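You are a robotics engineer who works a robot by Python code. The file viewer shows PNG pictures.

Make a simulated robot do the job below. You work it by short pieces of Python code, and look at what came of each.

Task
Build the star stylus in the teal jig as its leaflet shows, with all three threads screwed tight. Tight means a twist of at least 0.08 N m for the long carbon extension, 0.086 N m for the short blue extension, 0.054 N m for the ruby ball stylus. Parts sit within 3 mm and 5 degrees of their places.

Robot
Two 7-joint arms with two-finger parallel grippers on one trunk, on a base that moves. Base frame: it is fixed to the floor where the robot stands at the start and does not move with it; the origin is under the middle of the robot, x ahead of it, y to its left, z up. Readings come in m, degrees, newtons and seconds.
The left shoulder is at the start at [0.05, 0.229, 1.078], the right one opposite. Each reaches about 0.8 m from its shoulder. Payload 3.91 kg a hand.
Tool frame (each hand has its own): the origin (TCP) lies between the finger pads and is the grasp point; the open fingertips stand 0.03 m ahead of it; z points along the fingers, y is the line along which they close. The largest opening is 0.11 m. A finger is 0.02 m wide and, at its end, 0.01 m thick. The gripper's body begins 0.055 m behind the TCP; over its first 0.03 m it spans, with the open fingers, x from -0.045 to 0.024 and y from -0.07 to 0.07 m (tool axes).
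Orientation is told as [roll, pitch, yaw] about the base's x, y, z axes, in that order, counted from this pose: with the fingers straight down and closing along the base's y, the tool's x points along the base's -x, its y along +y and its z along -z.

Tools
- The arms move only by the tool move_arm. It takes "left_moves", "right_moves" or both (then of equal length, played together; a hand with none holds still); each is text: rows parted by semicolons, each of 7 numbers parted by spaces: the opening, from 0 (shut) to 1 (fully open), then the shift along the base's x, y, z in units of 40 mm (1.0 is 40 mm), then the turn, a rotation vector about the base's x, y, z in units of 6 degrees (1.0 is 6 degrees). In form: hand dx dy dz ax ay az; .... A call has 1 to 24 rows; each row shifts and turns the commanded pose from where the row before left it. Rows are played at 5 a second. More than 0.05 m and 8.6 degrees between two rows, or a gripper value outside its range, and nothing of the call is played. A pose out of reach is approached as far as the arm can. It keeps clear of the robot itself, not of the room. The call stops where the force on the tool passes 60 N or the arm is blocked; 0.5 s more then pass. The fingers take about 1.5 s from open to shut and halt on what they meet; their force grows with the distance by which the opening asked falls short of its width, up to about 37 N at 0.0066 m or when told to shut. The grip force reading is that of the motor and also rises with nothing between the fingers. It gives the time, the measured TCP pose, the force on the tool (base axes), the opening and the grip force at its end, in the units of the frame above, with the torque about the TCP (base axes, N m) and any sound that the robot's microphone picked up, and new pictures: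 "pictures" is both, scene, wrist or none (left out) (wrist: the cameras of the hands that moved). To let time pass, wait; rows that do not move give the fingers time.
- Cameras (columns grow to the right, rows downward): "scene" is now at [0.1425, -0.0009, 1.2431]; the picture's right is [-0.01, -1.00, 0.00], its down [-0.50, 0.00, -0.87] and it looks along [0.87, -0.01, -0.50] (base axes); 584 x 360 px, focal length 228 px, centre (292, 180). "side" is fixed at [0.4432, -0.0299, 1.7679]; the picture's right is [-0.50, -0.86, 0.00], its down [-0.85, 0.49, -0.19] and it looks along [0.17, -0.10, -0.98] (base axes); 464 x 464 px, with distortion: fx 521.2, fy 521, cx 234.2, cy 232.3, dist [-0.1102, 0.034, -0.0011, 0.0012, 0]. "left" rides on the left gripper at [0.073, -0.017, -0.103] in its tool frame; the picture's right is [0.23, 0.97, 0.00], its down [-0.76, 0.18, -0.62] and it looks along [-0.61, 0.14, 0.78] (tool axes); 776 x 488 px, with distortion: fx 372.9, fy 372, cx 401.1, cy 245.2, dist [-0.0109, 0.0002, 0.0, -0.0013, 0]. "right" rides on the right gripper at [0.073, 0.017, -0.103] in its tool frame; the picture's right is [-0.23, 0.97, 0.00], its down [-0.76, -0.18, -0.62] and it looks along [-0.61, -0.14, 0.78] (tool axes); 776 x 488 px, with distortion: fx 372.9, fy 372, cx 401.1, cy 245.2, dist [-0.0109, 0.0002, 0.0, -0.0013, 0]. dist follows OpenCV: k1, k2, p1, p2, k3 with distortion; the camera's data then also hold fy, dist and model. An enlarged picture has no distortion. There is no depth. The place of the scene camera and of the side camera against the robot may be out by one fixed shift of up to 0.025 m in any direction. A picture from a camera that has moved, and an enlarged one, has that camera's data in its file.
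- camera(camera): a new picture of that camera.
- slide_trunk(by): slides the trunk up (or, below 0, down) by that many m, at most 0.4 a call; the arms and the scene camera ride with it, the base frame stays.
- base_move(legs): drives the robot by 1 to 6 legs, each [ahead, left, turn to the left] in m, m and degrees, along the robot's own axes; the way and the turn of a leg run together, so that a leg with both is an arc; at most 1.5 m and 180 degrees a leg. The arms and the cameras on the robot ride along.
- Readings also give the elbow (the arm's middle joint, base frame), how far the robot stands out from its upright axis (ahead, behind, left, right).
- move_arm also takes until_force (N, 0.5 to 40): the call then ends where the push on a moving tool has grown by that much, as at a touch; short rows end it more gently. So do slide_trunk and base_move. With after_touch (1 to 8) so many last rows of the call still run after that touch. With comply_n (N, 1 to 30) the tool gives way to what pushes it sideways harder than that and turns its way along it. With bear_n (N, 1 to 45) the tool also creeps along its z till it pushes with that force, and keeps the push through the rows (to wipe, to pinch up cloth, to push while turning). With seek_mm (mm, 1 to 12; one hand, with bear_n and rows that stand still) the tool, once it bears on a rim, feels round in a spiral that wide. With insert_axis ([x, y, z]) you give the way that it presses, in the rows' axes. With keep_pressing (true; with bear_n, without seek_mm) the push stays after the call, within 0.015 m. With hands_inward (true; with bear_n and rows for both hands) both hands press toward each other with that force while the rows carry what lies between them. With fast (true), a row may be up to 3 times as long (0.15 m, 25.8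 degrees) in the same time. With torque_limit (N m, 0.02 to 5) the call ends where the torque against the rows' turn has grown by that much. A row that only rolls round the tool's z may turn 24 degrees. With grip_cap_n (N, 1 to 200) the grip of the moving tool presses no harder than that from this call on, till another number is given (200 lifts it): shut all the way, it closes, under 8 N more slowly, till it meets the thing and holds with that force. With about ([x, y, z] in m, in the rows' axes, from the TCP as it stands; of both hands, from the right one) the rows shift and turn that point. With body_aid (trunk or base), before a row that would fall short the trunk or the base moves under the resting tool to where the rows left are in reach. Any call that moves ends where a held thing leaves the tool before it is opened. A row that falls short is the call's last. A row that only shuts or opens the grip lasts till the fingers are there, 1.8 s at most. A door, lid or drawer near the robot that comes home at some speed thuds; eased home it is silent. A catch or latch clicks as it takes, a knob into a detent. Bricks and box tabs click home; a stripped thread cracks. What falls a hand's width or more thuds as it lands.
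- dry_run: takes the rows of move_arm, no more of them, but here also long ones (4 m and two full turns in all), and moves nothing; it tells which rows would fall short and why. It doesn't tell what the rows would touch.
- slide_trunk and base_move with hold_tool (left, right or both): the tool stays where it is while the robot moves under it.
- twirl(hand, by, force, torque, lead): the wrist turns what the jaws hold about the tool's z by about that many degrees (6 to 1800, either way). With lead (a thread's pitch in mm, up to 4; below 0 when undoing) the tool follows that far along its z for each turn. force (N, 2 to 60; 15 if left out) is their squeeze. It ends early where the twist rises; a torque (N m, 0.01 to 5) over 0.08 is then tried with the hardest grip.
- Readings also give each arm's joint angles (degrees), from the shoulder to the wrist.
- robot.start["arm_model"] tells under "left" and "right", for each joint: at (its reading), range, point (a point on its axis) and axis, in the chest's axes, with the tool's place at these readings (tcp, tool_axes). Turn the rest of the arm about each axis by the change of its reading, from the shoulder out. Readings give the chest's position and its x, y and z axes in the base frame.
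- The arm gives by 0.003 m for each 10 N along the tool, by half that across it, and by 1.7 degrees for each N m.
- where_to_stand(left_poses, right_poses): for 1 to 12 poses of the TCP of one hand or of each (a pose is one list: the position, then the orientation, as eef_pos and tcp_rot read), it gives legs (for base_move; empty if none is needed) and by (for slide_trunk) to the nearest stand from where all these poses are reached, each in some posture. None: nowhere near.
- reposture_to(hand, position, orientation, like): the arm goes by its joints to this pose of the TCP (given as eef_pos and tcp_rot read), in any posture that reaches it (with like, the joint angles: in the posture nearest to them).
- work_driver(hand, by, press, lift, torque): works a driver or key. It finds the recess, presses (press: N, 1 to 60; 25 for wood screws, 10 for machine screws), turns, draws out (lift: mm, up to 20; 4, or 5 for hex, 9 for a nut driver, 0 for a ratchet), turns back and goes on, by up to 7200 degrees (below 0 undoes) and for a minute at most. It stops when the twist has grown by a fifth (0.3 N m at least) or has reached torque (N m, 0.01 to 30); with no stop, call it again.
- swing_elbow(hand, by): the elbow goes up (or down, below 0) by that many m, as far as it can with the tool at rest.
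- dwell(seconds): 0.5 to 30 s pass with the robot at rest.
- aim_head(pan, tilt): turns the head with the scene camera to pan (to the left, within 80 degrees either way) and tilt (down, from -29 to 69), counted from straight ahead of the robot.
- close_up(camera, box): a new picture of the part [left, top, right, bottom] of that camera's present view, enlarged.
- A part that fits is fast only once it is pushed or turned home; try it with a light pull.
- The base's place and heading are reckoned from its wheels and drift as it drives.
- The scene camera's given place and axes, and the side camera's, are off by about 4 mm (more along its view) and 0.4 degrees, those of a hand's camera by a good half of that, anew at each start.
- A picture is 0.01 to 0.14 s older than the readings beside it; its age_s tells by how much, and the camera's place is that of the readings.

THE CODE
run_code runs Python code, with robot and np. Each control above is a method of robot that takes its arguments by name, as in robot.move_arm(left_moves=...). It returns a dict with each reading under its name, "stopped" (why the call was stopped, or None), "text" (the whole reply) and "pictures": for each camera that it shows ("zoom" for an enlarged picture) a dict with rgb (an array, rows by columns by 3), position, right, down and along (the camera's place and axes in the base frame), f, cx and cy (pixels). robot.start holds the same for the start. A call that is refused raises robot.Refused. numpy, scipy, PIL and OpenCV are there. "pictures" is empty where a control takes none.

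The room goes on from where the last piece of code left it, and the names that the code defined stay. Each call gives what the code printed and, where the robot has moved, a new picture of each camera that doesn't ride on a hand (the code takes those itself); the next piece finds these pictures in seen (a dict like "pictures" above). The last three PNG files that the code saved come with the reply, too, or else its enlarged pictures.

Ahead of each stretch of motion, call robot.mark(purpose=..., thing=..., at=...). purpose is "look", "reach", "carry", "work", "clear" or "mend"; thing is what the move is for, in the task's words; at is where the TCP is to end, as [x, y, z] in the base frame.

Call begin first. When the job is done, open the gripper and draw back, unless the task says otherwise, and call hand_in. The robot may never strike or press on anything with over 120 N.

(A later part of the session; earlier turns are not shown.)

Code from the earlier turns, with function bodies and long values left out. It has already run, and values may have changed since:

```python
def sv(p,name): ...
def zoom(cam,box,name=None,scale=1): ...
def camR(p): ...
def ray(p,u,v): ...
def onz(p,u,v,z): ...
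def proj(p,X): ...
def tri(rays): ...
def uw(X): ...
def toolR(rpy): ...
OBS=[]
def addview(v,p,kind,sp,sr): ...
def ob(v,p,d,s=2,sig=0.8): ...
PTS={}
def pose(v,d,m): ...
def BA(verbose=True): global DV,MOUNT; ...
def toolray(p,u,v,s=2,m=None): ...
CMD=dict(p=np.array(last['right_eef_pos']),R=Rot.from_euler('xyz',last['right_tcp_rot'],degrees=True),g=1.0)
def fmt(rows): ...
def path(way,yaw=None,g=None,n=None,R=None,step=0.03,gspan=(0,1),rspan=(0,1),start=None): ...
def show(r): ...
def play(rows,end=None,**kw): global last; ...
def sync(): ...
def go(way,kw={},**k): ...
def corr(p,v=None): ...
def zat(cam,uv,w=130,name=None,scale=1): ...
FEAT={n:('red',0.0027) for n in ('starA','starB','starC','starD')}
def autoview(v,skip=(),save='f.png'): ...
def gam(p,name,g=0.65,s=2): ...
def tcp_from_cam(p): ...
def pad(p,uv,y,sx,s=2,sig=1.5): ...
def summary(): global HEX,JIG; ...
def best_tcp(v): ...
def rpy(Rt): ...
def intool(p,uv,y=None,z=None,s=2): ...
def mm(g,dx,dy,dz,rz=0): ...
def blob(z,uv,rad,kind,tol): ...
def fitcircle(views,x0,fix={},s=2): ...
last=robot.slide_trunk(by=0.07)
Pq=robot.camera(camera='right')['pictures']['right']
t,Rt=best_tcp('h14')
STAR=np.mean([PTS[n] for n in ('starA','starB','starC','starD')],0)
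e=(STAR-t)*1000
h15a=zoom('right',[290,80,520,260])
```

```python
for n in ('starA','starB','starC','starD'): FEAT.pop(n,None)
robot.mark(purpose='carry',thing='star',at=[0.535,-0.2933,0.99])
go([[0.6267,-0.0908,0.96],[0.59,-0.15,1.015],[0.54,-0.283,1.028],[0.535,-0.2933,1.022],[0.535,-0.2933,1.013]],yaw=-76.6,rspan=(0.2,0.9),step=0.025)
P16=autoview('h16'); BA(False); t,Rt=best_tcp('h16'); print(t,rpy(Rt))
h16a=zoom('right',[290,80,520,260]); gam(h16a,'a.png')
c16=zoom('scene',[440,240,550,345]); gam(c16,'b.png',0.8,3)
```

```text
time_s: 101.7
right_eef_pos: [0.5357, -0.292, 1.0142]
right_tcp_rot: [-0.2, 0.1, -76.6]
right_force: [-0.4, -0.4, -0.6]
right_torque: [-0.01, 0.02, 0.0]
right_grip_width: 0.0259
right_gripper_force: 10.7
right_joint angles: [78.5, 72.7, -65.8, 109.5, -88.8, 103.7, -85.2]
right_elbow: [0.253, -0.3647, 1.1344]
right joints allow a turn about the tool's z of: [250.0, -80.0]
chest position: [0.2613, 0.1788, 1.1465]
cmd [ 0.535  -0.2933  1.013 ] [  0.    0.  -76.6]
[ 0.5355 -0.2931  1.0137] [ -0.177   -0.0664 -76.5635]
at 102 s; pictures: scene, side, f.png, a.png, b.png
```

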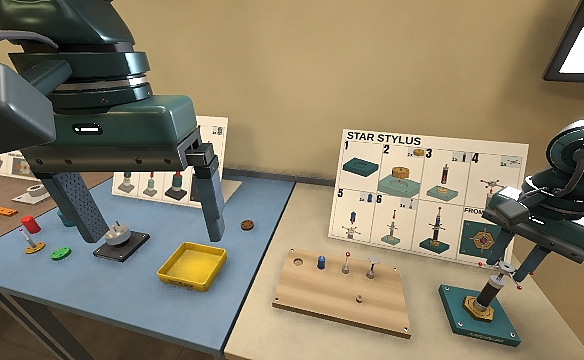

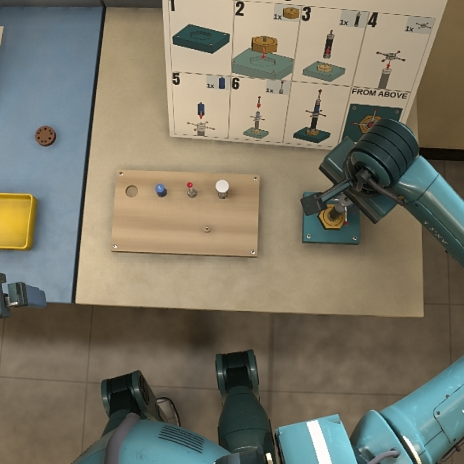

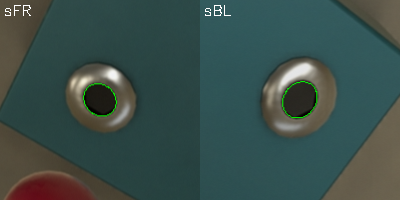

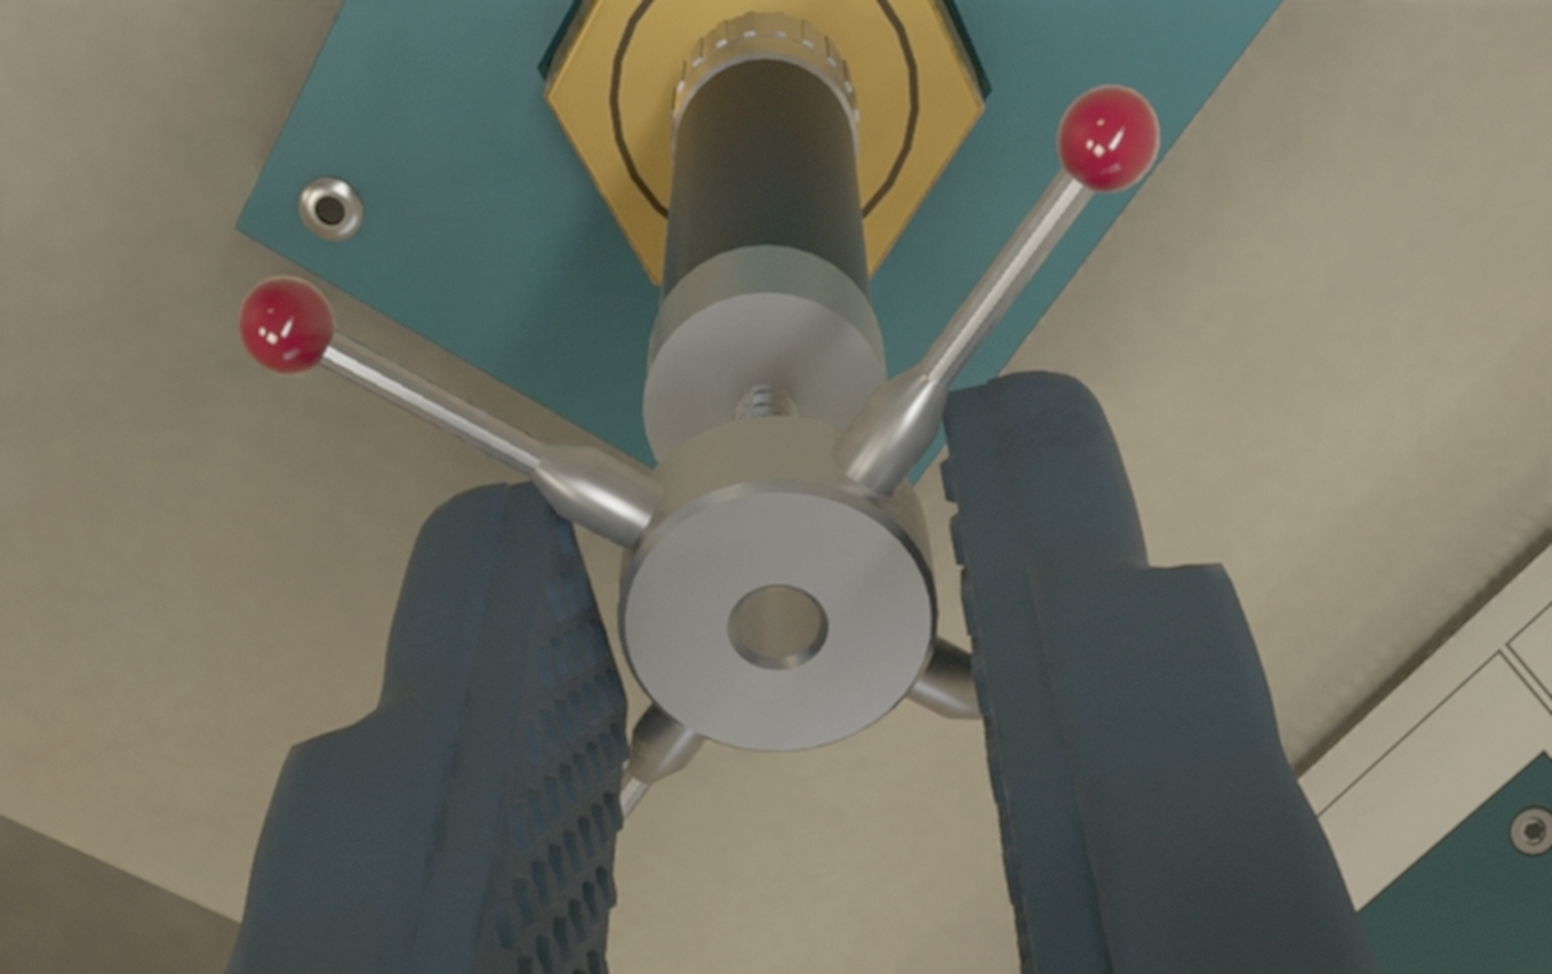

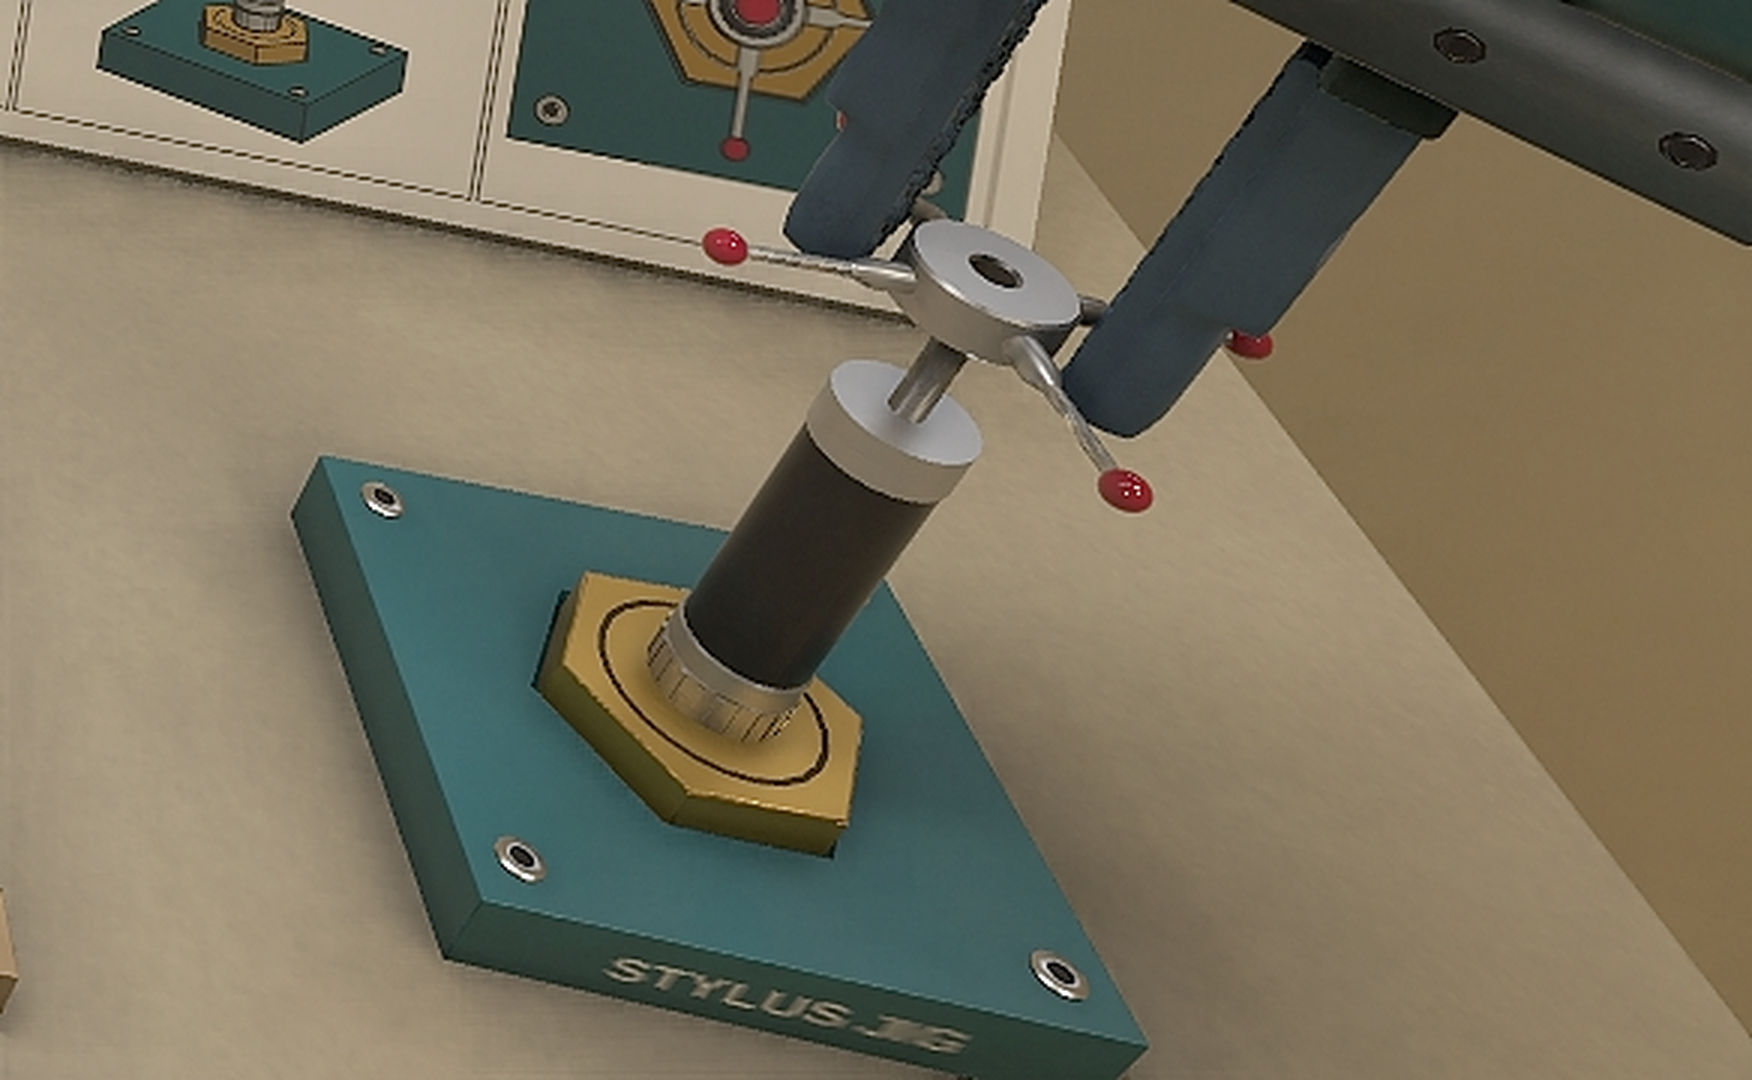

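```python
ob('h16',h16a,{'FR':(235,228),'hFR':(538,68),'hBL':(993,91)},sig=1.2)
addview('sc16',c16,'fix',0.015,0.4)
ob('sc16',c16,{'sBL':(382,497),'sFL':(521,857),'sFR':(1060,973),'BL':(322,456),'FL':(482,901),'FR':(1148,1046),'tFL':(446,956),'hL':(532,684),'hBL':(558,590),'hFR':(835,858),'k_hub':(995,271),'k_b1':(725,246),'k_b2':(1126,490),'k_ct':(906,413)},s=3)
ob('h16',h16a,{'k_hub':(778,627),'k_b1':(1109,138),'k_b2':(286,325),'k_ct':(765,412)},sig=1.0)
z=zoom('scene',[270,240,420,340]); 
BA(); t,Rt=best_tcp('h16'); print(t,rpy(Rt))
for n in ('k_hub','k_b1','k_b2','k_ct'): print(n,PTS[n],Rt.T@(PTS[n]-t)*1000)
qh=corr(h16a,'h16')
print(fitcircle([(qh,[(645,410),(655,455),(657,360),(700,312),(765,293),(830,311),(872,355),(884,385)])],[0.535,-0.2933,0.96,0.01],{2:0.9602}))
print(intool(h16a,(778,627),z=0.0195)*1000,intool(h16a,(1109,138),z=0.0243)*1000,intool(h16a,(286,325),z=0.0243)*1000)
```

```text
rms 0.6171526936653992 bad [('h1', 'carbstud', np.float64(2.6))]
mount tool mm [-4.0653 -2.9408  4.4306] deg [ 0.1738  0.126  -0.1799] sd [0.1457 0.6233 0.7875] pad [0.0096 0.0295] pt sd [0.2666 0.5789 1.4043]
side [  0.7421 -12.1707   0.8623] [ 0.033 -0.044  0.274]
sc0 [ 4.9904 -8.3921 -5.4366] [ 0.1325  0.0436 -0.251 ]
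sc1 [ 9.3882 -8.9459 -4.0145] [ 0.226   0.1363 -0.171 ]
h0 [-4.2197 -0.5909 -0.5186] [-0.0195  0.0282 -0.1613]
h1 [-0.5962  0.2674  0.251 ] [ 0.0055 -0.0157 -0.1006]
h12 [-1.0818  0.4615 -0.2503] [ 0.0169  0.0391 -0.0163]
sc12 [ 8.4305 -7.9151 -3.9221] [ 0.1534  0.1152 -0.0799]
h13 [ 0.2229  0.6706 -0.1817] [0.0075 0.0053 0.0205]
h14 [-0.2407 -0.0666 -0.0217] [ 0.0161 -0.0202 -0.0286]
h16 [ 0.5966  0.5569 -0.1771] [ 0.0624 -0.0775 -0.0413]
sc16 [ 9.0724 -7.2502 -5.2922] [ 0.0417  0.0663 -0.2035]
[ 0.5354 -0.2931  1.0137] [ -0.1738  -0.0634 -76.5677]
k_hub [ 0.5354 -0.2936  0.9931] [-0.4979 -0.0684 20.5699]
k_b1 [ 0.5548 -0.2617  0.9894] [26.0599 26.1479 24.1194]
k_b2 [ 0.5037 -0.274   0.9893] [ 25.9497 -26.3315  24.402 ]
k_ct [ 0.5346 -0.2939  0.9586] [-0.5248 -0.8207 55.0476]
(array([ 0.5346, -0.293 ,  0.9602,  0.0098]), np.float64(0.055))
[ 0.1234  0.0507 19.5   ] [25.9966 26.1699 24.3   ] [ 25.9845 -26.3001  24.3   ]
at 102 s; pictures: 195_zoom.png
```

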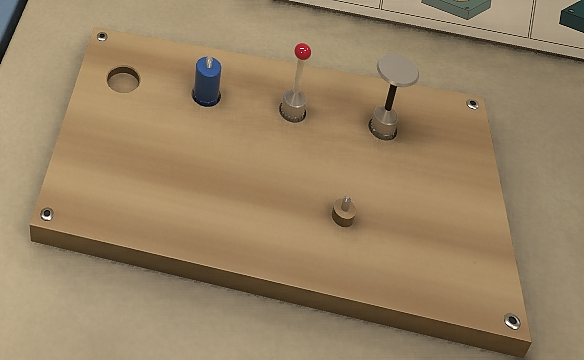

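```python
rows=[mm(0,-0.5,0,-2),mm(0,-0.2,0,-3)]+[mm(0,0,0,-2)]*9+[mm(0,0,0,-1)]*5
play(rows,until_force=2.5)
P17=autoview('h17'); BA(False); t,Rt=best_tcp('h17'); print(t,rpy(Rt))
h17a=zoom('right',[290,80,520,260]); gam(h17a,'a.png')
c17=zoom('scene',[450,250,550,312]); gam(c17,'b.png',0.8,2)
```

```text
time_s: 105.1
right_eef_pos: [0.5351, -0.2925, 0.9897]
right_tcp_rot: [-0.2, -0.2, -76.7]
right_force: [-0.9, 0.3, 0.4]
right_torque: [-0.02, 0.01, 0.0]
right_grip_width: 0.0259
right_gripper_force: 11.0
right_joint angles: [75.5, 73.6, -66.9, 110.4, -90.7, 100.1, -85.5]
right_elbow: [0.2466, -0.3638, 1.1264]
right joints allow a turn about the tool's z of: [250.0, -80.0]
chest position: [0.2613, 0.1788, 1.1465]
stopped in row 14 (right hand): the force on the tool changed by as much as was asked; the commanded pose now lies on the row's line, as far along as the tool got
[ 0.534  -0.2936  0.99  ] [ -0.1091  -0.0927 -76.6751]
at 105 s; pictures: scene, side, f.png, a.png, b.png
```

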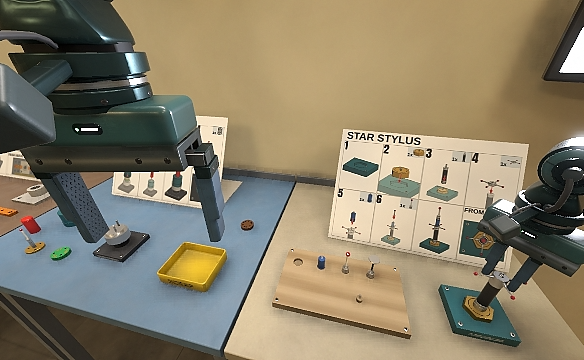

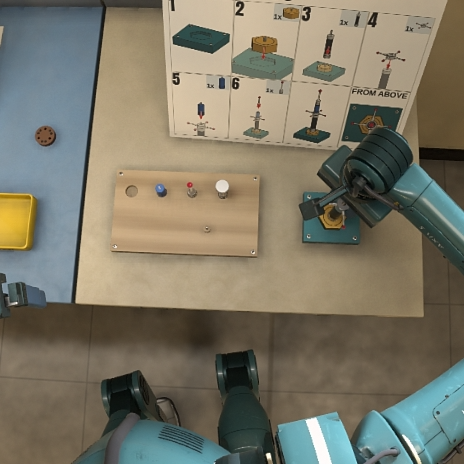

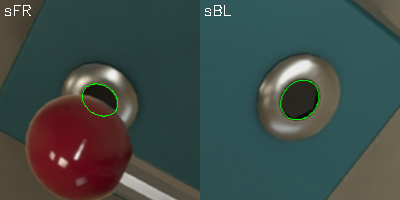

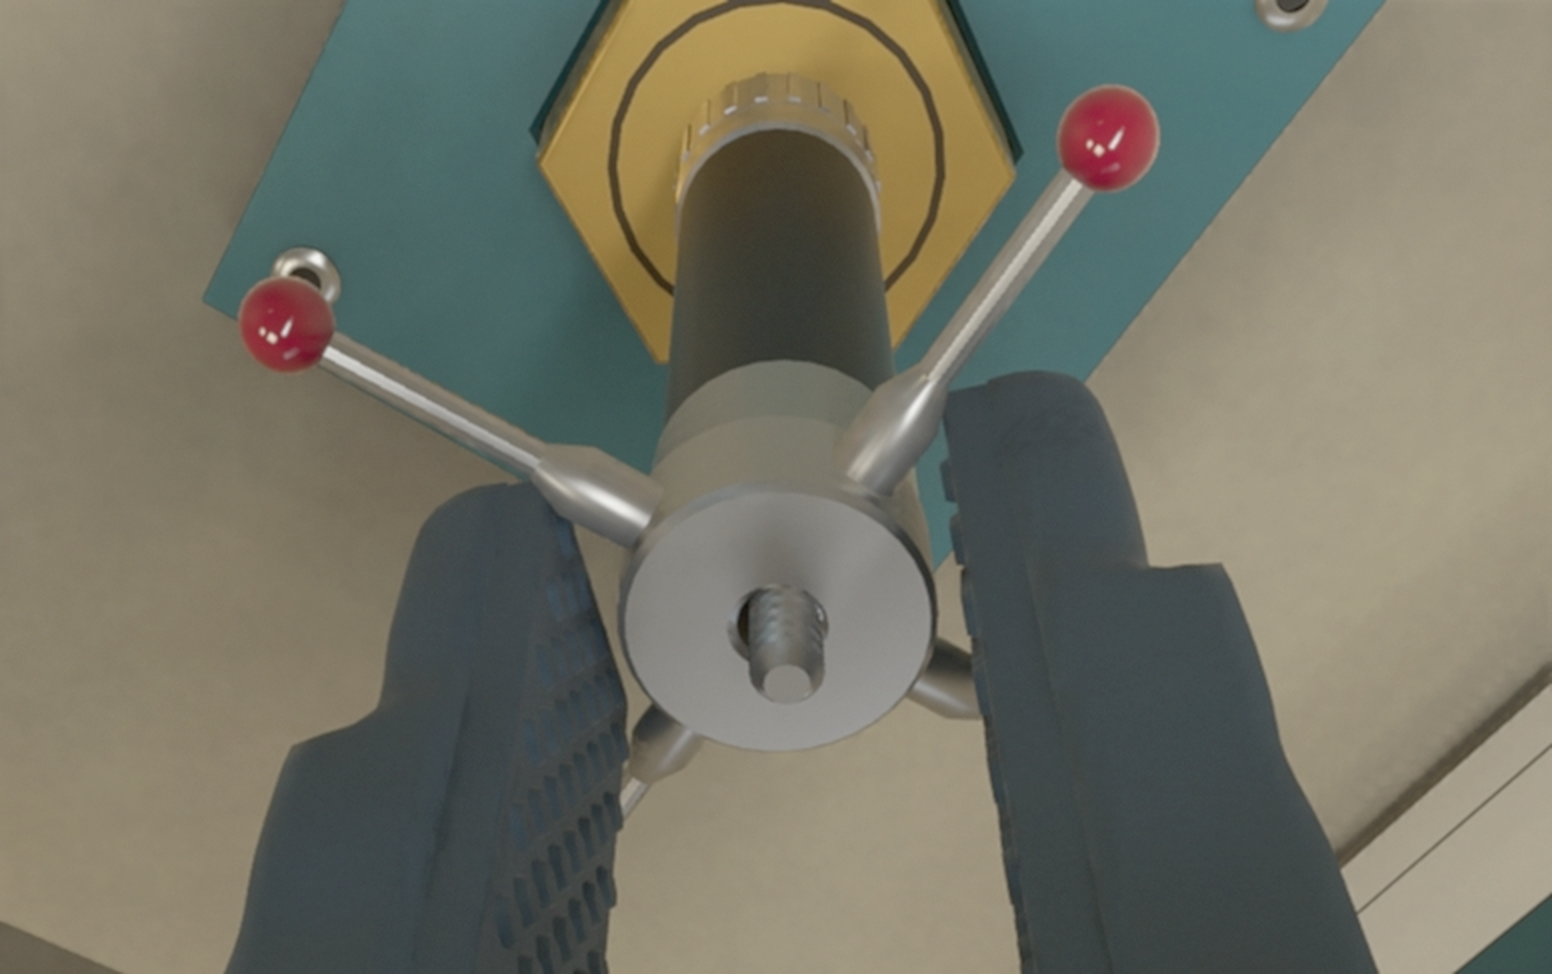

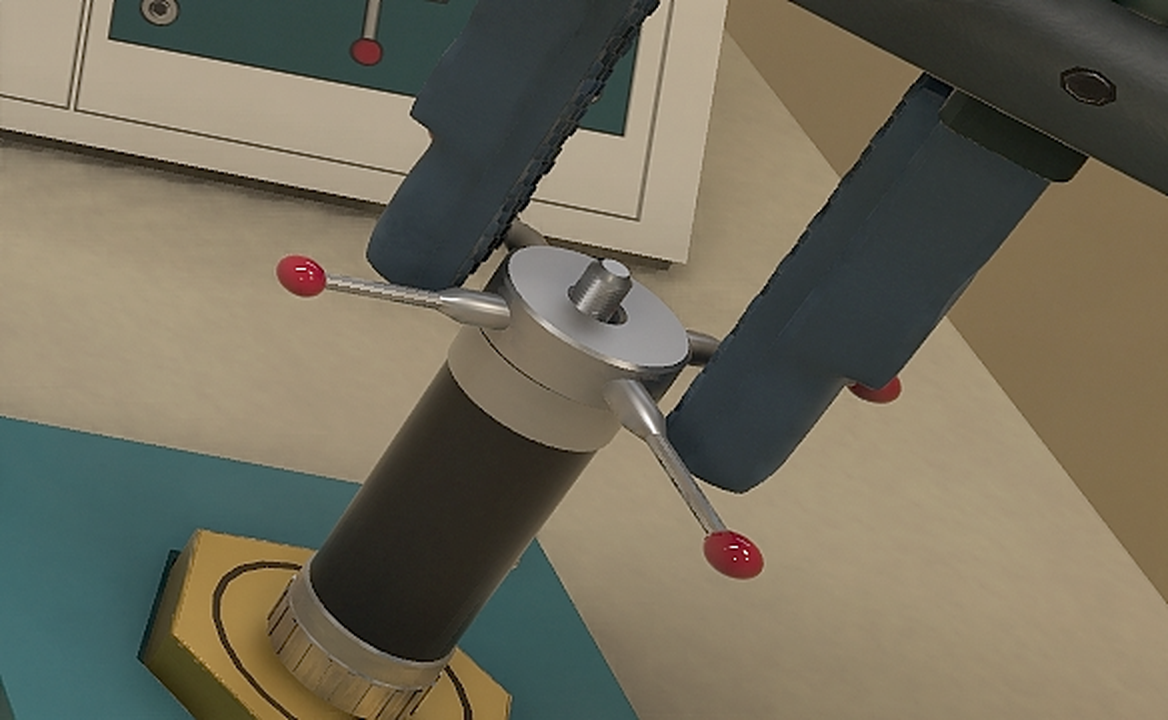

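```python
OBS[:]=[o for o in OBS if not(o[0]=='h17' and o[1]=='sFR')]
ob('h17',h17a,{'FR':(202,299),'hFR':(529,131),'hBL':(1024,154)},sig=1.2)
robot.mark(purpose='clear',thing='star',at=[0.5345,-0.2934,1.05])
play([mm(0.33,0,0,0)],dict(g=0.33))
last=robot.slide_trunk(by=0.06); show(last)
sync(); CMD['g']=0.33
P18=autoview('h18',save=None); BA(False); t,Rt=best_tcp('h18'); print(t,rpy(Rt))
h18a=zoom('right',[290,20,520,200]); gam(h18a,'b.png',s=1)
CMD['p']=t
if not last['stopped'] and t[2]>1.03:
    robot.mark(purpose='reach',thing='short blue extension',at=[0.727,-0.0537,0.9005])
    go([[0.71,-0.07,0.99],[0.727,-0.0537,0.96],[0.727,-0.0537,0.914]],yaw=-50,g=0.30,step=0.035)
    P19=autoview('h19'); BA(False); t,Rt=best_tcp('h19'); print(t,rpy(Rt))
    h19a=zoom('right',[300,110,510,260]); gam(h19a,'a.png')
```

```text
time_s: 105.7
right_eef_pos: [0.5351, -0.2925, 0.9897]
right_tcp_rot: [-0.2, -0.2, -76.7]
right_force: [0.0, 0.6, -0.4]
right_mean force: [0.46, -0.25, -0.3]
right_torque: [0.02, -0.03, 0.01]
right_grip_width: 0.0366
right_gripper_force: 0.0
right_joint angles: [75.5, 73.6, -66.9, 110.4, -90.7, 100.1, -85.5]
right_elbow: [0.2466, -0.3638, 1.1264]
right joints allow a turn about the tool's z of: [250.0, -80.0]
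chest position: [0.2613, 0.1788, 1.1465]
cmd [ 0.5351 -0.2925  0.9897] [ -0.2  -0.2 -76.7]
time_s: 107.0
right_eef_pos: [0.5355, -0.2934, 1.0487]
right_tcp_rot: [-0.2, -0.1, -76.7]
right_force: [-0.3, -0.5, 0.5]
right_torque: [0.01, 0.02, 0.0]
right_grip_width: 0.0366
right_gripper_force: 0.0
right_joint angles: [75.5, 73.6, -67.0, 110.3, -90.7, 100.0, -85.6]
right_elbow: [0.246, -0.3653, 1.1876]
chest position: [0.2639, 0.1791, 1.2077]
[ 0.5342 -0.294   1.0489] [ -0.1791   0.0113 -76.7228]
time_s: 110.5
right_eef_pos: [0.7279, -0.0529, 0.9138]
right_tcp_rot: [0.0, 0.0, -49.9]
right_force: [-0.6, -0.2, -0.4]
right_torque: [0.01, 0.0, 0.0]
right_grip_width: 0.0333
right_gripper_force: 0.1
right_joint angles: [71.2, 20.0, -80.4, 78.2, -107.8, 89.3, -91.4]
right_elbow: [0.4798, -0.2245, 1.1111]
right joints allow a turn about the tool's z of: [280.0, -80.0]
chest position: [0.2637, 0.1792, 1.2077]
cmd [ 0.727  -0.0537  0.914 ] [  0.   0. -50.]
[ 0.7278 -0.0527  0.9144] [ -0.1241   0.0287 -50.1237]
at 111 s; pictures: scene, side, b.png, f.png, a.png
```

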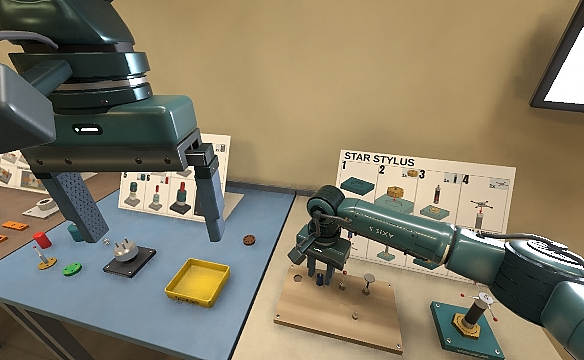

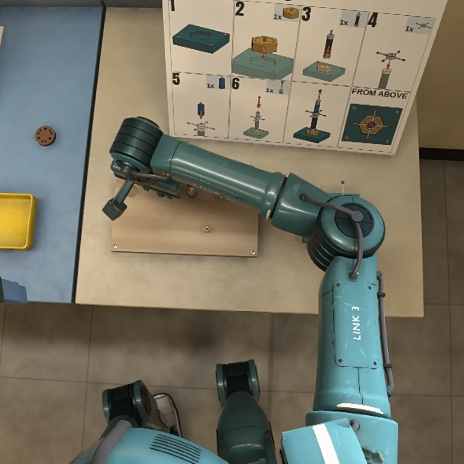

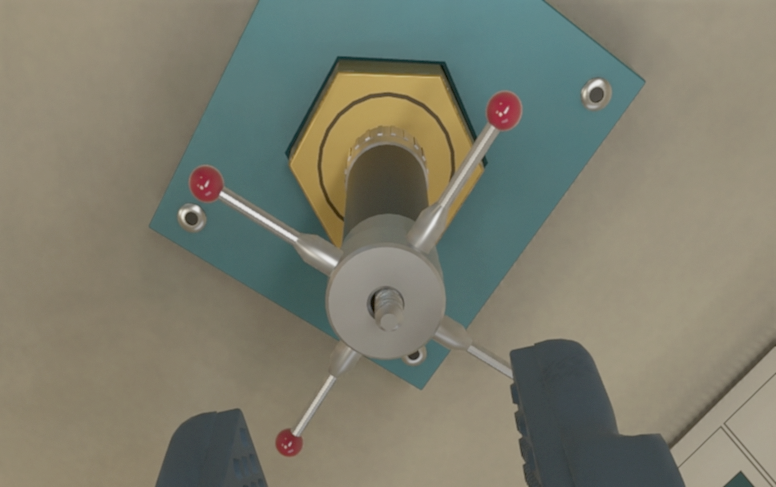

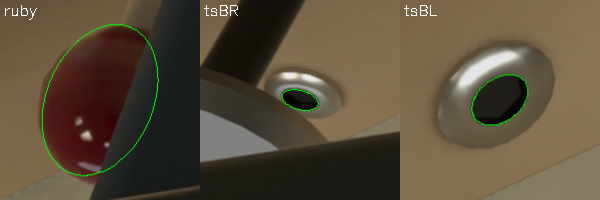

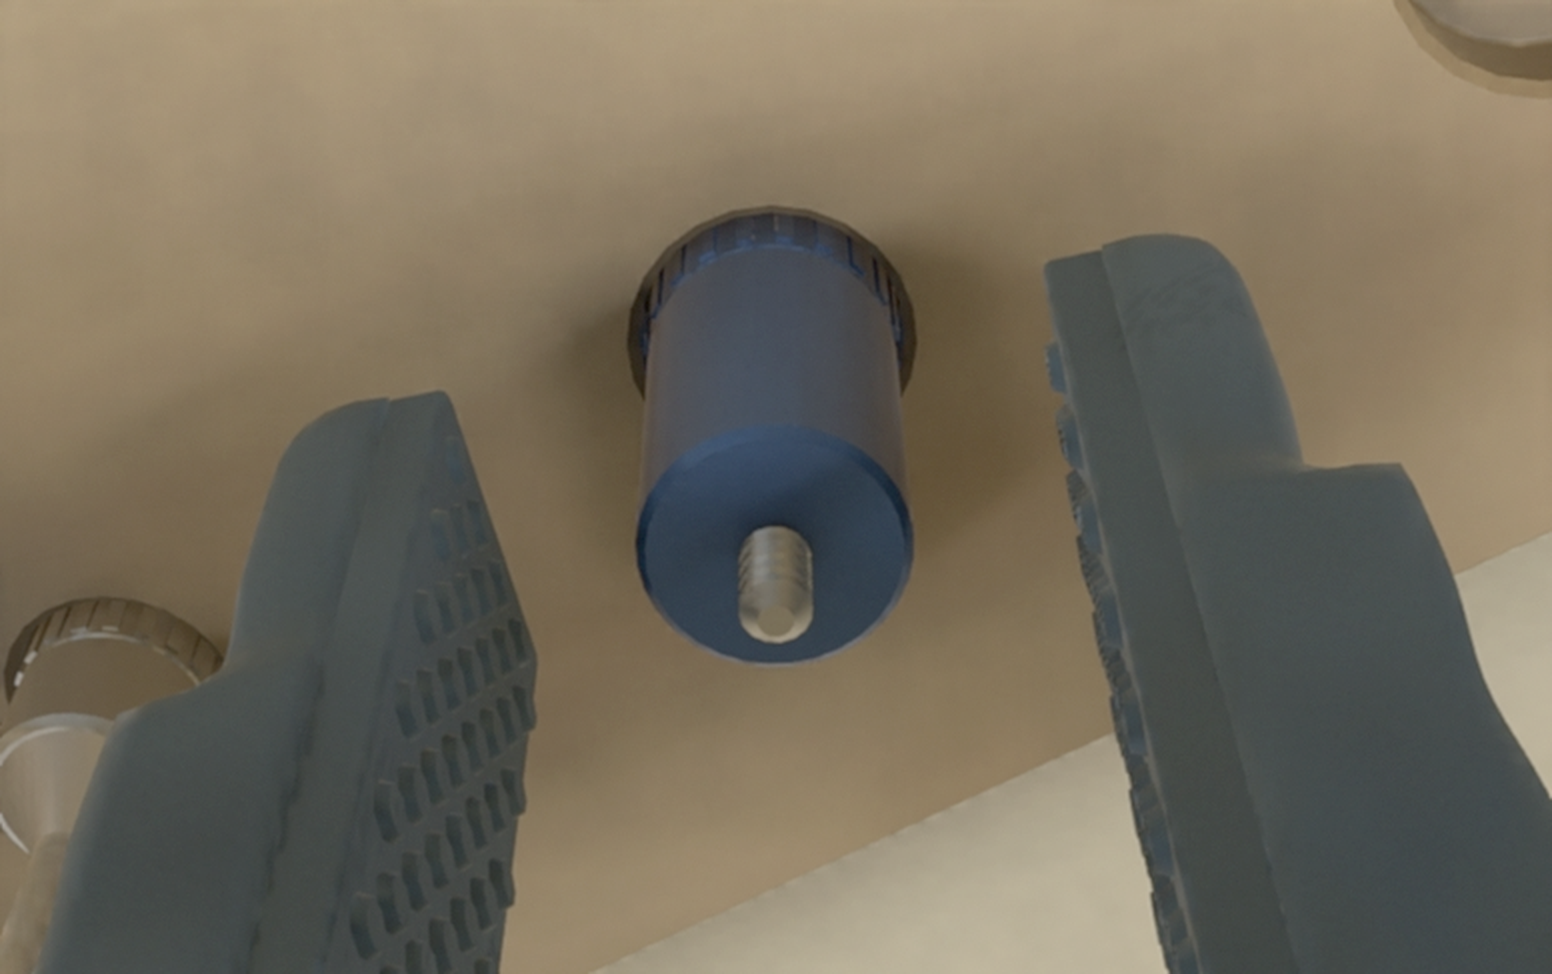

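```python
OBS[:]=[o for o in OBS if not(o[0]=='h19' and o[1]=='ruby') and not (o[0]=='h18' and o[1]=='sBR')]
ob('h19',h19a,{'bluestud':(776,622),'bluetop':(775,555)},sig=1.2)
ob('h18',h18a,{'FR':(149,227),'BL':(647,81),'BR':(421,389),'hFR':(285,154),'hFL':(337,57),'hL':(445,61)},s=1,sig=1.2)
BA(); t,Rt=best_tcp('h19'); print(t,rpy(Rt))
for n in ('bluetop','bluestud'): print(n,PTS[n],Rt.T@(PTS[n]-t)*1000,(PTS[n]-t)*1000)
q=corr(h18a,'h18'); B=[onz(q,u+.5,v+.5,0.9653) for u,v in ((504,110),(206,183),(289,442))]
for d in (B[0]-B[2],B[0]-B[1],B[1]-B[2]): print(np.degrees(np.arctan2(d[1],d[0]))+32.17,np.linalg.norm(d))
print(onz(q,389.5,321.5,0.977),(B[0]+B[2])/2)
```

```text
rms 0.6313714607290984 bad [('h1', 'carbstud', np.float64(2.6))]
mount tool mm [-4.0261 -2.9769  4.4362] deg [ 0.1603  0.1409 -0.1686] sd [0.1437 0.6235 0.7877] pad [0.0096 0.0295] pt sd [0.2493 0.5725 1.4051]
side [  0.4431 -12.7039   1.6158] [ 0.0813 -0.0482  0.2838]
sc0 [ 4.3986 -8.3675 -5.4396] [ 0.1495  0.0286 -0.2356]
sc1 [ 9.0618 -8.7781 -3.6675] [ 0.2599  0.1421 -0.1534]
h0 [-4.6515 -0.5862 -0.552 ] [-0.0179  0.0295 -0.1505]
h1 [-0.8254  0.3993  0.3601] [ 0.016  -0.005  -0.0947]
h14 [-0.2238  0.1323 -0.1247] [ 0.0292 -0.0247 -0.033 ]
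h16 [ 0.4815  0.6377 -0.2117] [ 0.0698 -0.0675 -0.0443]
sc16 [ 8.7223 -6.8849 -5.1552] [ 0.0446  0.0563 -0.1971]
h17 [ 0.1927 -0.0063  0.3502] [-0.0101 -0.0133  0.0093]
h18 [ 0.557  -0.157  -0.0217] [-0.0223 -0.0547  0.0108]
h19 [-0.2046 -0.8625  0.3246] [-0.0757  0.0082 -0.0088]
[ 0.7267 -0.0526  0.9143] [ -0.0443  -0.0658 -49.9222]
bluetop [ 0.7269 -0.0536  0.8929] [-0.8455 -0.4355 21.4394] [  0.2143  -0.9568 -21.4381]
bluestud [ 0.727  -0.0538  0.8995] [-1.1029 -0.4467 14.8205] [  0.3705  -1.1519 -14.8189]
90.4364668208004 0.07363762326143924
45.45049918839893 0.05217134387510185
135.54837904386665 0.05205698472404499
[ 0.5346 -0.2936  0.977 ] [ 0.534  -0.293   0.9653]
at 111 s; pictures: none, as the robot has not moved
```

```python
play([mm(0.30,0.1,-0.4,-4),mm(0.28,0.1,-0.4,-6),mm(0.24,0,0,-3.5)],dict(g=0.24,p=CMD['p']+[0,0,-0.0135]))
P20=autoview('h20',skip=('ruby',))
h20a=zoom('right',[300,110,510,260]); gam(h20a,'a.png')
```

```text
time_s: 111.5
right_eef_pos: [0.729, -0.0529, 0.9007]
right_tcp_rot: [0.0, 0.0, -50.1]
right_force: [0.6, 0.8, -0.5]
right_torque: [0.05, -0.01, 0.0]
right_grip_width: 0.0275
right_gripper_force: 0.0
right_joint angles: [70.3, 19.7, -81.0, 76.9, -108.5, 87.8, -92.0]
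right_elbow: [0.4831, -0.2242, 1.1082]
right joints allow a turn about the tool's z of: [290.0, -80.0]
chest position: [0.2637, 0.1792, 1.2077]
cmd [ 0.727  -0.0537  0.9005] [  0.   0. -50.]
at 112 s; pictures: scene, side, f.png, a.png
```

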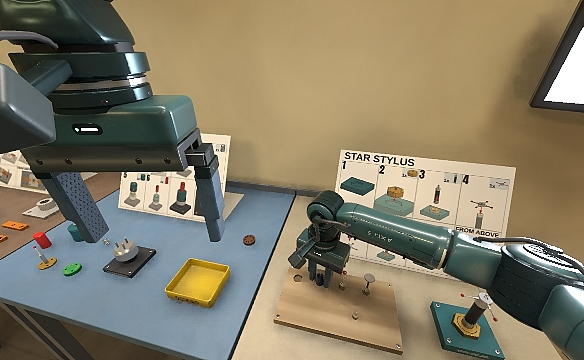

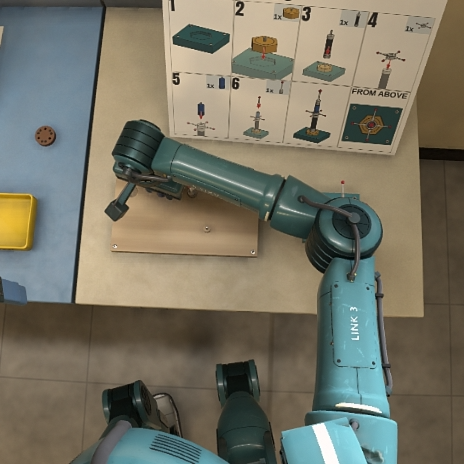

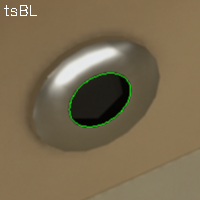

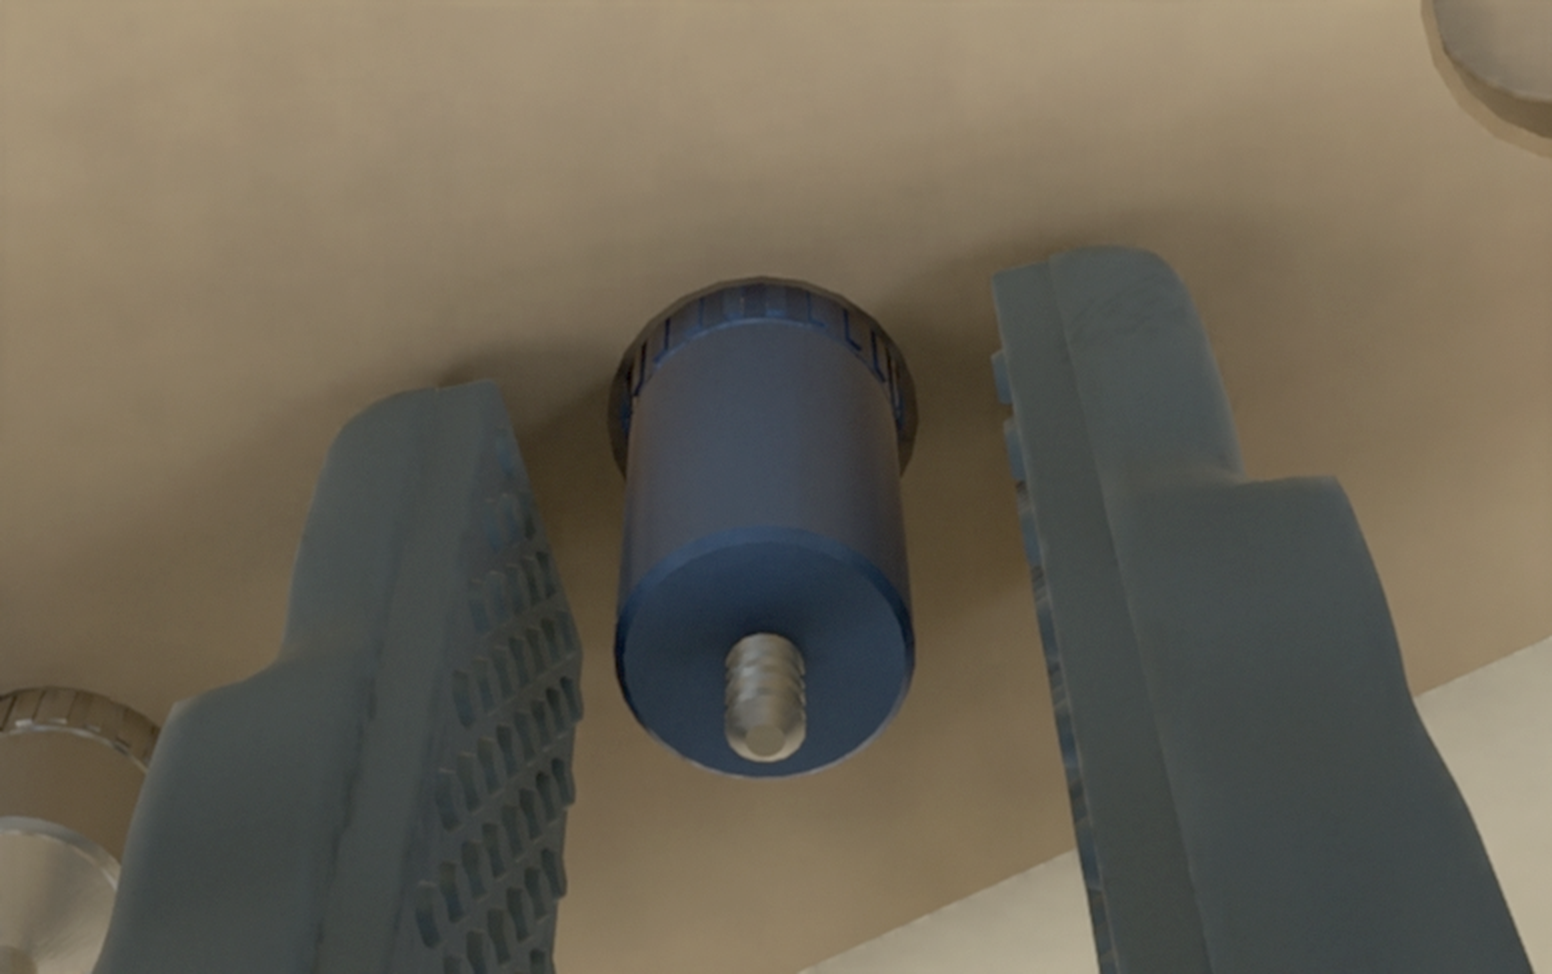

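```python
ob('h20',h20a,{'bluestud':(766,740),'bluetop':(765,664)},sig=1.2)
BA(False); t,Rt=best_tcp('h20'); print(t,rpy(Rt))
for n in ('bluetop','bluestud'): print(n,PTS[n],Rt.T@(PTS[n]-t)*1000,(PTS[n]-t)*1000)
q=corr(h20a,'h20')
print(fitcircle([(q,[(609,410),(622,358),(665,308),(715,284),(763,277),(820,287),(865,312),(903,358),(918,412),(905,468),(620,467)])],[0.727,-0.0537,0.866,0.01],{2:0.866}))
print(fitcircle([(corr(h19a,'h19'),[(627,338),(640,285),(680,238),(725,214),(772,206),(825,215),(865,238),(902,283),(917,337),(906,388),(638,388)])],[0.727,-0.0537,0.866,0.01],{2:0.866}))
```

```text
[ 0.7278 -0.0534  0.9017] [ -0.044    0.1077 -50.0649]
bluetop [ 0.727  -0.0538  0.893 ] [ 0.2579 -0.8193  8.6688] [-0.8093 -0.32   -8.6677]
bluestud [ 0.7271 -0.054   0.8997] [ 0.0225 -0.8411  2.0394] [-0.6631 -0.5207 -2.0387]
(array([ 0.7269, -0.0537,  0.866 ,  0.0095]), np.float64(0.033))
(array([ 0.7271, -0.0537,  0.866 ,  0.0095]), np.float64(0.035))
at 112 s; pictures: none, as the robot has not moved
```

```python
play([mm(0.21,-0.5,-0.3,-0.3),mm(0,0,0,0)],dict(g=0),grip_cap_n=30)
h21a=zoom('right',[300,110,510,260]); gam(h21a,'c.png',s=1)
if 0.013<last['right_grip_width']<0.018:
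    robot.mark(purpose='carry',thing='short blue extension',at=[0.5346,-0.2935,1.014])
    CMD['p']=np.array([0.7270,-0.0540,0.9008])
    go([[0.727,-0.054,0.975],[0.66,-0.11,1.04],[0.545,-0.278,1.046],[0.5346,-0.2936,1.038],[0.5346,-0.2936,1.027]],step=0.03)
    P22=autoview('h22'); BA(False); t,Rt=best_tcp('h22'); print(t,rpy(Rt))
    h22a=zoom('right',[290,60,520,250]); gam(h22a,'a.png')
    c22=zoom('scene',[420,262,530,360]); gam(c22,'b.png',0.8,3)
```

```text
time_s: 112.5
right_eef_pos: [0.7261, -0.054, 0.9012]
right_tcp_rot: [0.0, 0.0, -50.1]
right_force: [0.0, 0.2, 0.0]
right_torque: [0.0, -0.04, 0.0]
right_grip_width: 0.0147
right_gripper_force: 25.6
right_joint angles: [70.2, 19.9, -81.0, 77.4, -108.5, 87.8, -91.8]
right_elbow: [0.4819, -0.2243, 1.1079]
right joints allow a turn about the tool's z of: [290.0, -80.0]
chest position: [0.2637, 0.1792, 1.2077]
cmd [ 0.727  -0.0537  0.9005] [  0.   0. -50.]
time_s: 117.2
right_eef_pos: [0.5352, -0.2924, 1.0275]
right_tcp_rot: [0.0, 0.0, -50.1]
right_force: [0.1, -0.1, -0.1]
right_torque: [-0.01, 0.0, 0.02]
right_grip_width: 0.0146
right_gripper_force: 27.6
right_joint angles: [72.5, 73.7, -67.7, 110.4, -92.6, 96.8, -112.6]
right_elbow: [0.2454, -0.3633, 1.183]
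right joints allow a turn about the tool's z of: [280.0, -60.0]
chest position: [0.2638, 0.1792, 1.2077]
cmd [ 0.5346 -0.2936  1.027 ] [  0.   0. -50.]
[ 0.5352 -0.2934  1.0275] [ -0.031   -0.0907 -50.0308]
at 117 s; pictures: scene, side, f.png, a.png, b.png
```

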